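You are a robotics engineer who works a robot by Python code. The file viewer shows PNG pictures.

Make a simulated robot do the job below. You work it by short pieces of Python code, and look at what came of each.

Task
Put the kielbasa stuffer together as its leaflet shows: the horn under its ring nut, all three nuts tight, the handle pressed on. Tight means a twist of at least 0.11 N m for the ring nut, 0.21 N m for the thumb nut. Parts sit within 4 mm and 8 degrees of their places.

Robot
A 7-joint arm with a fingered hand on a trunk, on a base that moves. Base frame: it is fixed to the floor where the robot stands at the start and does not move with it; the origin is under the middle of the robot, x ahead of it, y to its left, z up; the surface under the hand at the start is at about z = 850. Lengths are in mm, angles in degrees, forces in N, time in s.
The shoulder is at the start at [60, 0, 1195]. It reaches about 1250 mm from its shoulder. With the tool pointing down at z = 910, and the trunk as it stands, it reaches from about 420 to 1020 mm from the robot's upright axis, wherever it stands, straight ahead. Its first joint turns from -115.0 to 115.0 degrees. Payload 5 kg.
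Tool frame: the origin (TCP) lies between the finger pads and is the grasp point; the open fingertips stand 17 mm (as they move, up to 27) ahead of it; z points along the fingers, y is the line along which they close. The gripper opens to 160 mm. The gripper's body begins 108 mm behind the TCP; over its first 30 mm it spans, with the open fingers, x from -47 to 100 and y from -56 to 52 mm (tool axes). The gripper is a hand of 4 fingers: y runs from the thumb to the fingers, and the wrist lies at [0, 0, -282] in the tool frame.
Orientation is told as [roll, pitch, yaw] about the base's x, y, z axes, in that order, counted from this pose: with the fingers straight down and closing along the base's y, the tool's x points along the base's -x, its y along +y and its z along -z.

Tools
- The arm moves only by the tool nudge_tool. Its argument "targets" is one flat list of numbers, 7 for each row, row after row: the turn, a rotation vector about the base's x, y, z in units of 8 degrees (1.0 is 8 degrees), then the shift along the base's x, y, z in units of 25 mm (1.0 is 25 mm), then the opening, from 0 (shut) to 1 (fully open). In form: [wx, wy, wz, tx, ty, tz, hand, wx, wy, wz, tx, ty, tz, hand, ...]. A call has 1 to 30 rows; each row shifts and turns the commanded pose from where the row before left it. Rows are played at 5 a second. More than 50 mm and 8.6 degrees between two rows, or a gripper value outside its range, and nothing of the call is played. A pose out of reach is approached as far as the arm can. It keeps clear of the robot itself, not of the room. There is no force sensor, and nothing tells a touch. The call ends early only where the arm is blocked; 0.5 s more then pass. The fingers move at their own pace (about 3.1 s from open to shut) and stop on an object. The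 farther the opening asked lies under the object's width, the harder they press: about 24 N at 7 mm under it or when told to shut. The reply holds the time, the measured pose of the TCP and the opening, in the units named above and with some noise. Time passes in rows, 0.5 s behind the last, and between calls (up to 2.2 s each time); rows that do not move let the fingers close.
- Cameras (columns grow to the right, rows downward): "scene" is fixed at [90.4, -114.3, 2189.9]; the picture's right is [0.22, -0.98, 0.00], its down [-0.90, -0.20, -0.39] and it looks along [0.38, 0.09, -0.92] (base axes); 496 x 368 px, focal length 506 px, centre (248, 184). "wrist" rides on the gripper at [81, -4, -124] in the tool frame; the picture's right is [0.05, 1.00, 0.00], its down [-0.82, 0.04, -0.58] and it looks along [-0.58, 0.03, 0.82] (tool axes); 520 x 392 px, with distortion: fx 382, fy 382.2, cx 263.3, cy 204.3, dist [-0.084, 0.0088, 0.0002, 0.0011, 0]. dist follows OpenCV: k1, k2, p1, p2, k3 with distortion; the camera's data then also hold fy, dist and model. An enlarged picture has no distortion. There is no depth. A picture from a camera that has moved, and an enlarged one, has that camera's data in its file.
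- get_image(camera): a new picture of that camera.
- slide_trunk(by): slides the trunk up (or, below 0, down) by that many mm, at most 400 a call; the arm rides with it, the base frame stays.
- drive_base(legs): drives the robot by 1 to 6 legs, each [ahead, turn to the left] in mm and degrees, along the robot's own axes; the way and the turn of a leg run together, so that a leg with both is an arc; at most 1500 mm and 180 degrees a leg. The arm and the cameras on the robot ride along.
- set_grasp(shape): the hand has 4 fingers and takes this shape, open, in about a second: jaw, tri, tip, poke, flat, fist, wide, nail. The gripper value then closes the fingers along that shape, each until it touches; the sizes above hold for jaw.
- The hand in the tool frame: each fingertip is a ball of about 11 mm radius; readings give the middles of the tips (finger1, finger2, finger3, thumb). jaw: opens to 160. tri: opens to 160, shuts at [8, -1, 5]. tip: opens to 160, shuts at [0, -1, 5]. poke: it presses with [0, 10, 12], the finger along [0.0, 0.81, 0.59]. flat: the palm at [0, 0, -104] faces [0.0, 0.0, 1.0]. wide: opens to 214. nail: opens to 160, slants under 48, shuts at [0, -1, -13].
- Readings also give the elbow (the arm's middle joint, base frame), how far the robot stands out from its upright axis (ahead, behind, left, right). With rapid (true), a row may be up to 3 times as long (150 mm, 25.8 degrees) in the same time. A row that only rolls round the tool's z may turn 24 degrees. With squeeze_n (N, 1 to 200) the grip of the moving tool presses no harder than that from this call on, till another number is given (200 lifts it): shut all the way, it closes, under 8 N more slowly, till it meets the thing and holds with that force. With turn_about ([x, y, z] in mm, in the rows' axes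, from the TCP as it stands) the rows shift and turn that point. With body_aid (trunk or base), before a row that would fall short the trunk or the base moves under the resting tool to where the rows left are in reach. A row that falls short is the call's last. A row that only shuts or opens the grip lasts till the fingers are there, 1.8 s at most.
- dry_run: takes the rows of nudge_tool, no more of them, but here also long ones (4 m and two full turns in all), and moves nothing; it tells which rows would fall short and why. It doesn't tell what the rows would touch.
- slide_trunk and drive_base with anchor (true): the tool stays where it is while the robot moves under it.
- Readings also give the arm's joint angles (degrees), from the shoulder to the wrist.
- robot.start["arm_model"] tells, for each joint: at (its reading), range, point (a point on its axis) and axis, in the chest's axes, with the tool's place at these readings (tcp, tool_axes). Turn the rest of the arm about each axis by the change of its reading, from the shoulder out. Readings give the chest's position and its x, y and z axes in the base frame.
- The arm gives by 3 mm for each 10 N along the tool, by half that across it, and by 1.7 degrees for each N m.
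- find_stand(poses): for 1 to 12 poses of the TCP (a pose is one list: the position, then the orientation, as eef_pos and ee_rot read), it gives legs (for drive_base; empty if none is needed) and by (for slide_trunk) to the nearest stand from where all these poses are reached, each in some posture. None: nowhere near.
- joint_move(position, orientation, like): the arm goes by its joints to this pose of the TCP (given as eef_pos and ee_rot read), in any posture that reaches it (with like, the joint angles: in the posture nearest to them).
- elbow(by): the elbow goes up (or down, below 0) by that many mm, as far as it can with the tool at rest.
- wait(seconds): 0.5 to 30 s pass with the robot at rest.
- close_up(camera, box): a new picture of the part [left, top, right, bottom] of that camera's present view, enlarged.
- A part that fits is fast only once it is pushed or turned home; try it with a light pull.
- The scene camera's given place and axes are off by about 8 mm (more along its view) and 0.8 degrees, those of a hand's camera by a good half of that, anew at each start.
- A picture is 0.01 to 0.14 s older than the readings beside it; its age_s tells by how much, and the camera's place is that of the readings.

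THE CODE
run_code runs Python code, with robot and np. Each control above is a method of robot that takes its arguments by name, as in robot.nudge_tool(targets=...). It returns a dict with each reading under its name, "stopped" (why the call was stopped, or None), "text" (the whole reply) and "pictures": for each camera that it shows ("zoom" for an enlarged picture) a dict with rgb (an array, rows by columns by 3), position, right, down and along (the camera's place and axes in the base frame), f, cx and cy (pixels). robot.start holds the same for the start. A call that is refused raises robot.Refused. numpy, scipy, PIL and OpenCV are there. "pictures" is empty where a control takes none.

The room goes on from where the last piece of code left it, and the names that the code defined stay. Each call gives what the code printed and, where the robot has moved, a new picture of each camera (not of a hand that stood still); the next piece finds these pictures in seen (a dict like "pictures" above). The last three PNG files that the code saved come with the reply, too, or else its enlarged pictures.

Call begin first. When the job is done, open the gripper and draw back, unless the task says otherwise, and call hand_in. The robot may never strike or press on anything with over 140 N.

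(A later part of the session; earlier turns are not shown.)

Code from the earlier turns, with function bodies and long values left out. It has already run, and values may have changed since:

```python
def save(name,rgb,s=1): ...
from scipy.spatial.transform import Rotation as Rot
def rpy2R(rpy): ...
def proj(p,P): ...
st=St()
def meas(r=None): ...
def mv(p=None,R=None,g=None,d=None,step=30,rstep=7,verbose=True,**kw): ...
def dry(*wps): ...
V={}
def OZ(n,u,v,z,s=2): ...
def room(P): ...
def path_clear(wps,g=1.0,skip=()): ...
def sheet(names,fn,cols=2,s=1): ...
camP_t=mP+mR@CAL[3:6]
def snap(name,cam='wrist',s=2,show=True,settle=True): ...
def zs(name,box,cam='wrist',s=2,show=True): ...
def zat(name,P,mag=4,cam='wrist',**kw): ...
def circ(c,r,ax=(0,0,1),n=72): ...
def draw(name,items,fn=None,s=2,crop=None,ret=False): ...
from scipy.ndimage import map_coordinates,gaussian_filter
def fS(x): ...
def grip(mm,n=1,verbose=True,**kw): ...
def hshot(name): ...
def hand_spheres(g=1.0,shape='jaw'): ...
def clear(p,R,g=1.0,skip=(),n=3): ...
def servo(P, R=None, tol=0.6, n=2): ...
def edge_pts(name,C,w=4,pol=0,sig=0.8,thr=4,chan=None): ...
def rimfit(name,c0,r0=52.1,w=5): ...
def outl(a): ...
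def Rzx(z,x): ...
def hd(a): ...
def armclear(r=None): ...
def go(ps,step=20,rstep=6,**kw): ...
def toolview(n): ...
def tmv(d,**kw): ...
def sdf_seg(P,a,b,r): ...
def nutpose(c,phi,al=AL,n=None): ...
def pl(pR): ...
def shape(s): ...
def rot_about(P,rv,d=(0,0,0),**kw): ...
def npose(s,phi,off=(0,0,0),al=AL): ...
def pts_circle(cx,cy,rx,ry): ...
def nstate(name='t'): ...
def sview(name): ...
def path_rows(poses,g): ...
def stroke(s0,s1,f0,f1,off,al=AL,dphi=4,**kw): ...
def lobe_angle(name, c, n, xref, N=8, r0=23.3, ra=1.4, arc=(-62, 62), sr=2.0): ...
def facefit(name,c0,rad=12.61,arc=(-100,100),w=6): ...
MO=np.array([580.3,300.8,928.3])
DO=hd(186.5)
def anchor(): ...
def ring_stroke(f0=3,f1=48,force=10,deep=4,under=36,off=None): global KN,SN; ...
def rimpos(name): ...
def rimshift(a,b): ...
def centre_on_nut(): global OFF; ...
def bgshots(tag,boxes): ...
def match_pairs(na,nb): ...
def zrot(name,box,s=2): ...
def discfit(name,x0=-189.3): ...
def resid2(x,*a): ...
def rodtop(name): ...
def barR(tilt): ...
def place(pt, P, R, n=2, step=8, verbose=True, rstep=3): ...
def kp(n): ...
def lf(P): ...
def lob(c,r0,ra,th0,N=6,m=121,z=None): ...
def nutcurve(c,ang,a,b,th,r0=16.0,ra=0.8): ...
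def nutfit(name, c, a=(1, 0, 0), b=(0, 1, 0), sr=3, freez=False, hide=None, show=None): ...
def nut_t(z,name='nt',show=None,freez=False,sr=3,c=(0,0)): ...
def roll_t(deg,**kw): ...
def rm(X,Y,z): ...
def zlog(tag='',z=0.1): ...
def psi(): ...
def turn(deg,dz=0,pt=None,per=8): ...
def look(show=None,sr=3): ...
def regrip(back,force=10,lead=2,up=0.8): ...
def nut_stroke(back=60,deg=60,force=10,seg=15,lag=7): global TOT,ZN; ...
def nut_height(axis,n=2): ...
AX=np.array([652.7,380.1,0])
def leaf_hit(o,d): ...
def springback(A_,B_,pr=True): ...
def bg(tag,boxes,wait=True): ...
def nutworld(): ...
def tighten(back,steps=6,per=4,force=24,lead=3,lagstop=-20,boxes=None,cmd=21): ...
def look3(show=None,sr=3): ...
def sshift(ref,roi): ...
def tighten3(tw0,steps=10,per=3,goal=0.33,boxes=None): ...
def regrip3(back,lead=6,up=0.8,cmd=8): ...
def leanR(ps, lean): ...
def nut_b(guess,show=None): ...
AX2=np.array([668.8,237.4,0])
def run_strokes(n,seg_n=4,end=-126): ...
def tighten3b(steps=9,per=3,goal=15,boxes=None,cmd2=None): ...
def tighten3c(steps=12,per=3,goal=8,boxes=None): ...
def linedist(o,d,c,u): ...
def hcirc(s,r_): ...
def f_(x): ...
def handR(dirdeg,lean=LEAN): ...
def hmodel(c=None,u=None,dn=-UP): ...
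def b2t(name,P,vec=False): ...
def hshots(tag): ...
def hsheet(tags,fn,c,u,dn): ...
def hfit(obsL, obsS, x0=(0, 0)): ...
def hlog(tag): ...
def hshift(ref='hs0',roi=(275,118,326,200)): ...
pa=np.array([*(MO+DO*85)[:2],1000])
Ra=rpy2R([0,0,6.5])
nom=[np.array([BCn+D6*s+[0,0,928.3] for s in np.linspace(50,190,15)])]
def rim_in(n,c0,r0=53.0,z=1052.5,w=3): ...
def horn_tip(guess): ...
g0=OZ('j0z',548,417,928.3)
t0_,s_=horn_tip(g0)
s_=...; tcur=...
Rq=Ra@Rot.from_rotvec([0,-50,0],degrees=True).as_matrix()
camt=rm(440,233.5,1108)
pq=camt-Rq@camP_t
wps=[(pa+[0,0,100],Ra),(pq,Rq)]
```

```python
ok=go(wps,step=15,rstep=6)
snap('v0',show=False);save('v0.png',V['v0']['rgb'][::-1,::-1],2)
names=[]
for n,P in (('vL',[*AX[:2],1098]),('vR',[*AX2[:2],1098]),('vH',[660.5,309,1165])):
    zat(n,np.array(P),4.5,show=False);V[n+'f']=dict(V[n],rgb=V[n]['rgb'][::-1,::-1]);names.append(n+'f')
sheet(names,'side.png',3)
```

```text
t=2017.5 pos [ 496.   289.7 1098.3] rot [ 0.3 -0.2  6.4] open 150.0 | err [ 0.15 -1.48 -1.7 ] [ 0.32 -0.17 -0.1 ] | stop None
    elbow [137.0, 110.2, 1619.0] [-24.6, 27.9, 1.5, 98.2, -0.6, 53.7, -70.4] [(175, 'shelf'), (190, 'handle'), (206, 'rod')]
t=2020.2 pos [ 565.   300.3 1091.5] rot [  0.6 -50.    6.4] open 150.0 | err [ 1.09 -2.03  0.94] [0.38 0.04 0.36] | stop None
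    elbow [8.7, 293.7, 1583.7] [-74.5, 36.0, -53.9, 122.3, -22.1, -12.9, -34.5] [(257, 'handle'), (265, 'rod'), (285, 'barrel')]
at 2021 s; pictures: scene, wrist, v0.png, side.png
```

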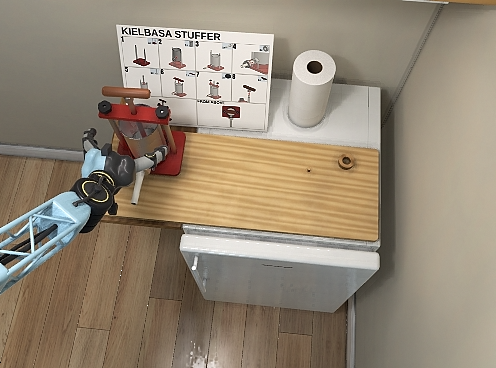

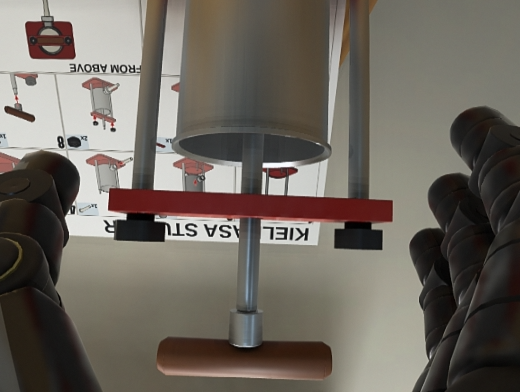

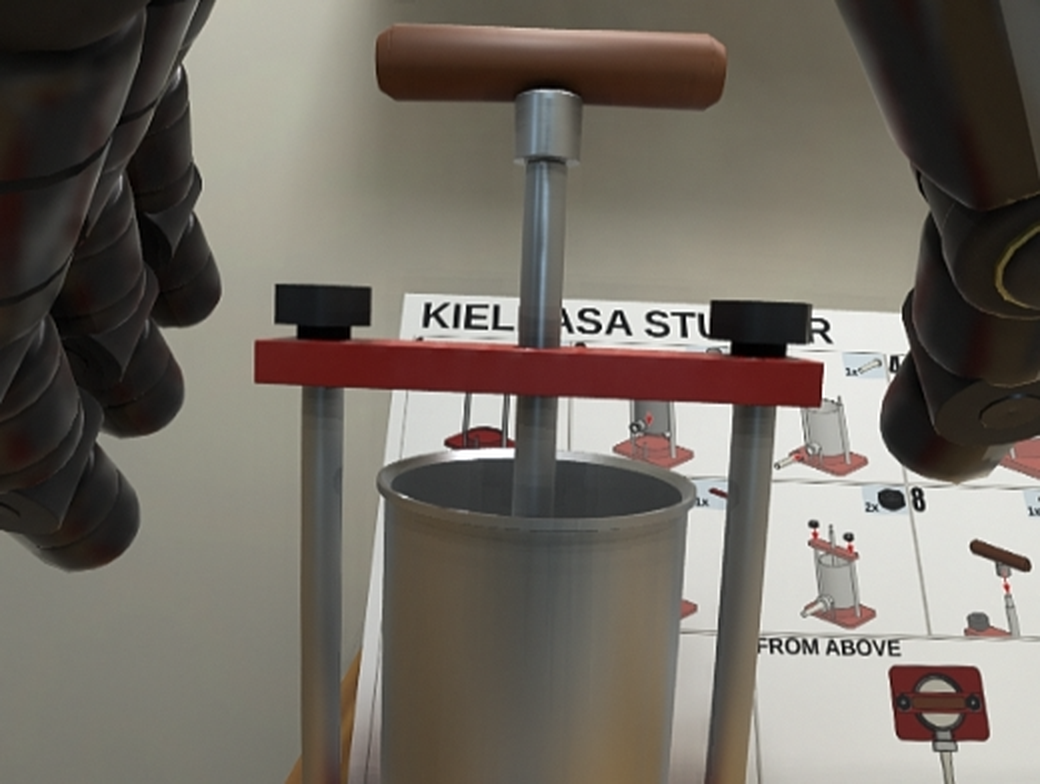

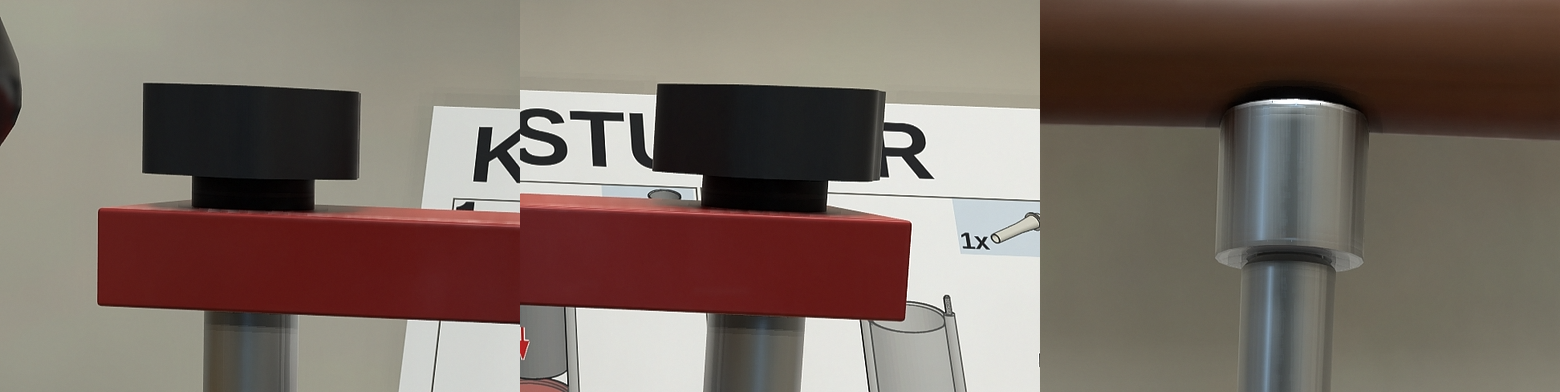

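```python
go([(np.array([470,280,1120]),Ra),(np.array([400,60,1150]),rpy2R([0,0,0]))],step=20,rstep=6)
grip(160,3)
snap('end','scene',show=False)
a=robot.start['pictures']['scene']['rgb'];b=V['end']['rgb']
save('cmp.png',np.hstack([a,b]),1.6)
zs('endz',[85,70,85+120,70+145],'scene')
zs('endr',[260,40,260+140,40+150],'scene')
print(clear(st.p,st.R,1.0),armclear())
```

```text
t=2023.3 pos [ 469.3  277.8 1120.9] rot [ 0.2 -0.1  6.7] open 150.0 | err [-0.7 -2.2  0.9] [ 0.21 -0.08  0.2 ] | stop None
    elbow [103.6, 106.9, 1634.0] [-28.0, 23.8, -2.7, 101.8, 1.5, 54.1, -72.3] [(191, 'shelf'), (225, 'handle'), (241, 'rod')]
t=2026.1 pos [ 400.7   58.9 1149.5] rot [ 0.1 -0.3  0.1] open 150.0 | err [ 0.7 -1.1 -0.5] [ 0.1 -0.3  0.1] | stop None
    elbow [12.4, 23.9, 1681.8] [-13.8, 9.3, -7.8, 118.9, 1.8, 51.6, -85.3] [(275, 'shelf'), (350, 'handle'), (383, 'rod')]
open 159.6 [[30.1, 90.3, 7.0], [0.1, 91.3, 7.3], [-29.7, 90.9, 6.2], [0.1, -92.6, 4.1]]
[(226, 'bar', 6), (228, 'nR', 6), (234, 'barrel', 6)] [(275, 'shelf'), (350, 'handle'), (383, 'rod')]
at 2028 s; pictures: scene, wrist, cmp.png, endz.png, endr.png
```

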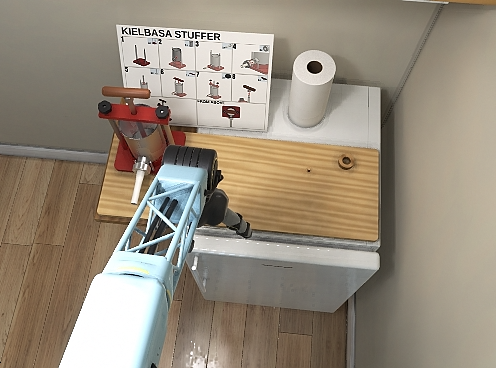

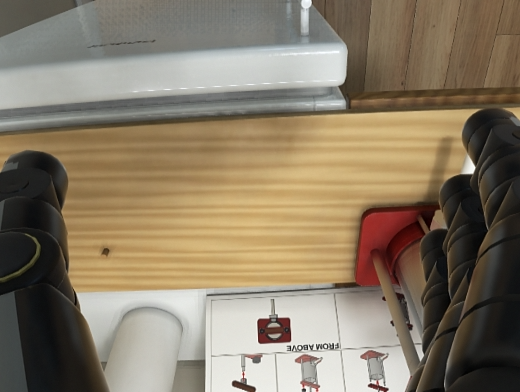

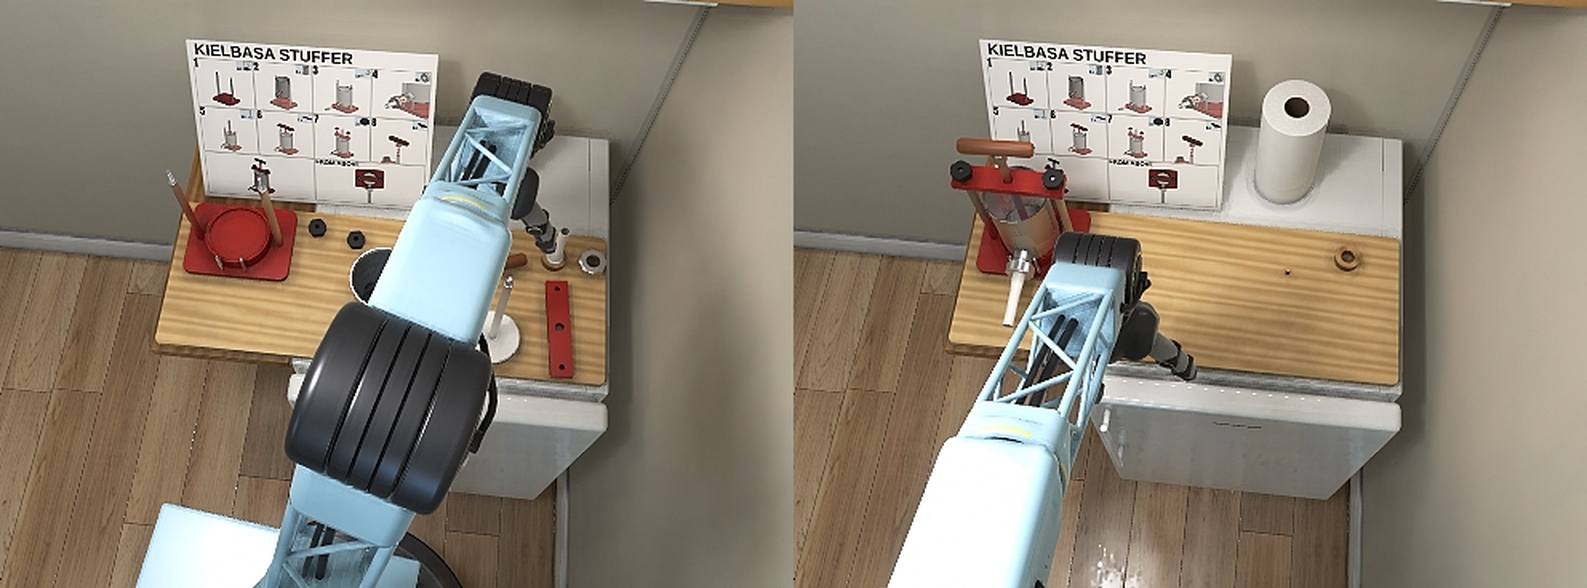

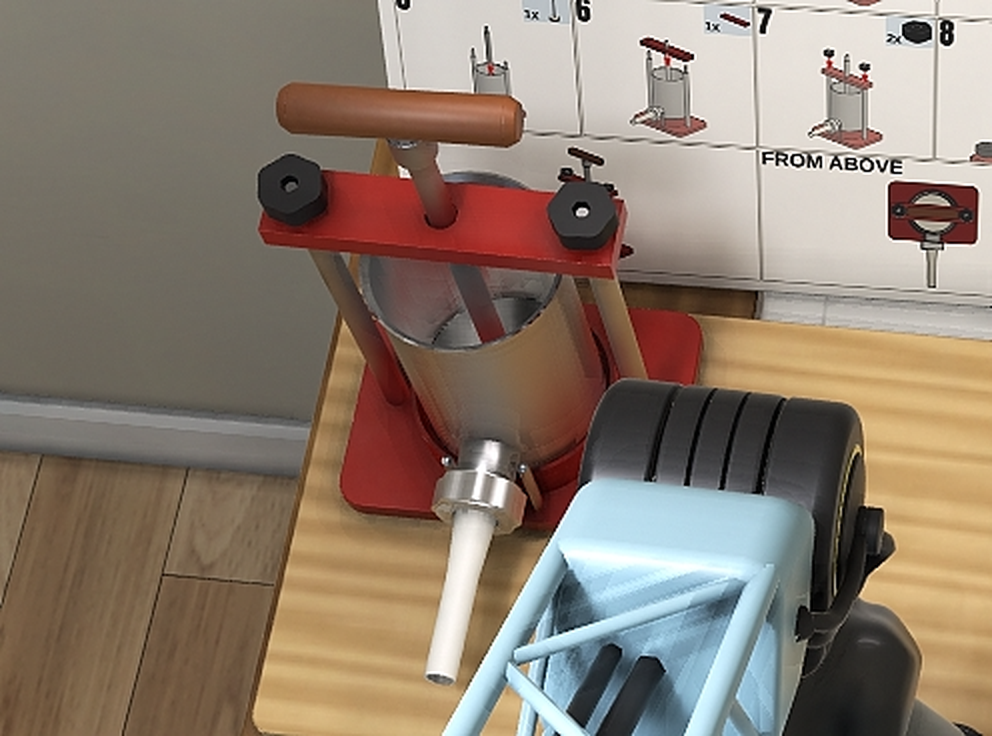

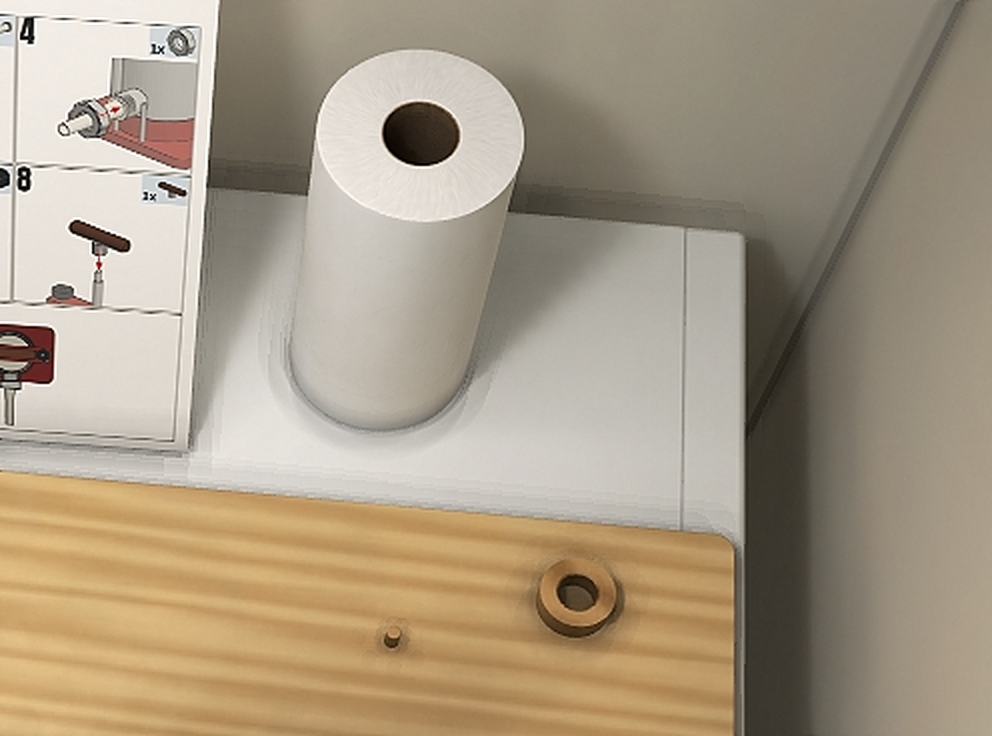

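Request:
hand_in()

```text
Handed in.
```

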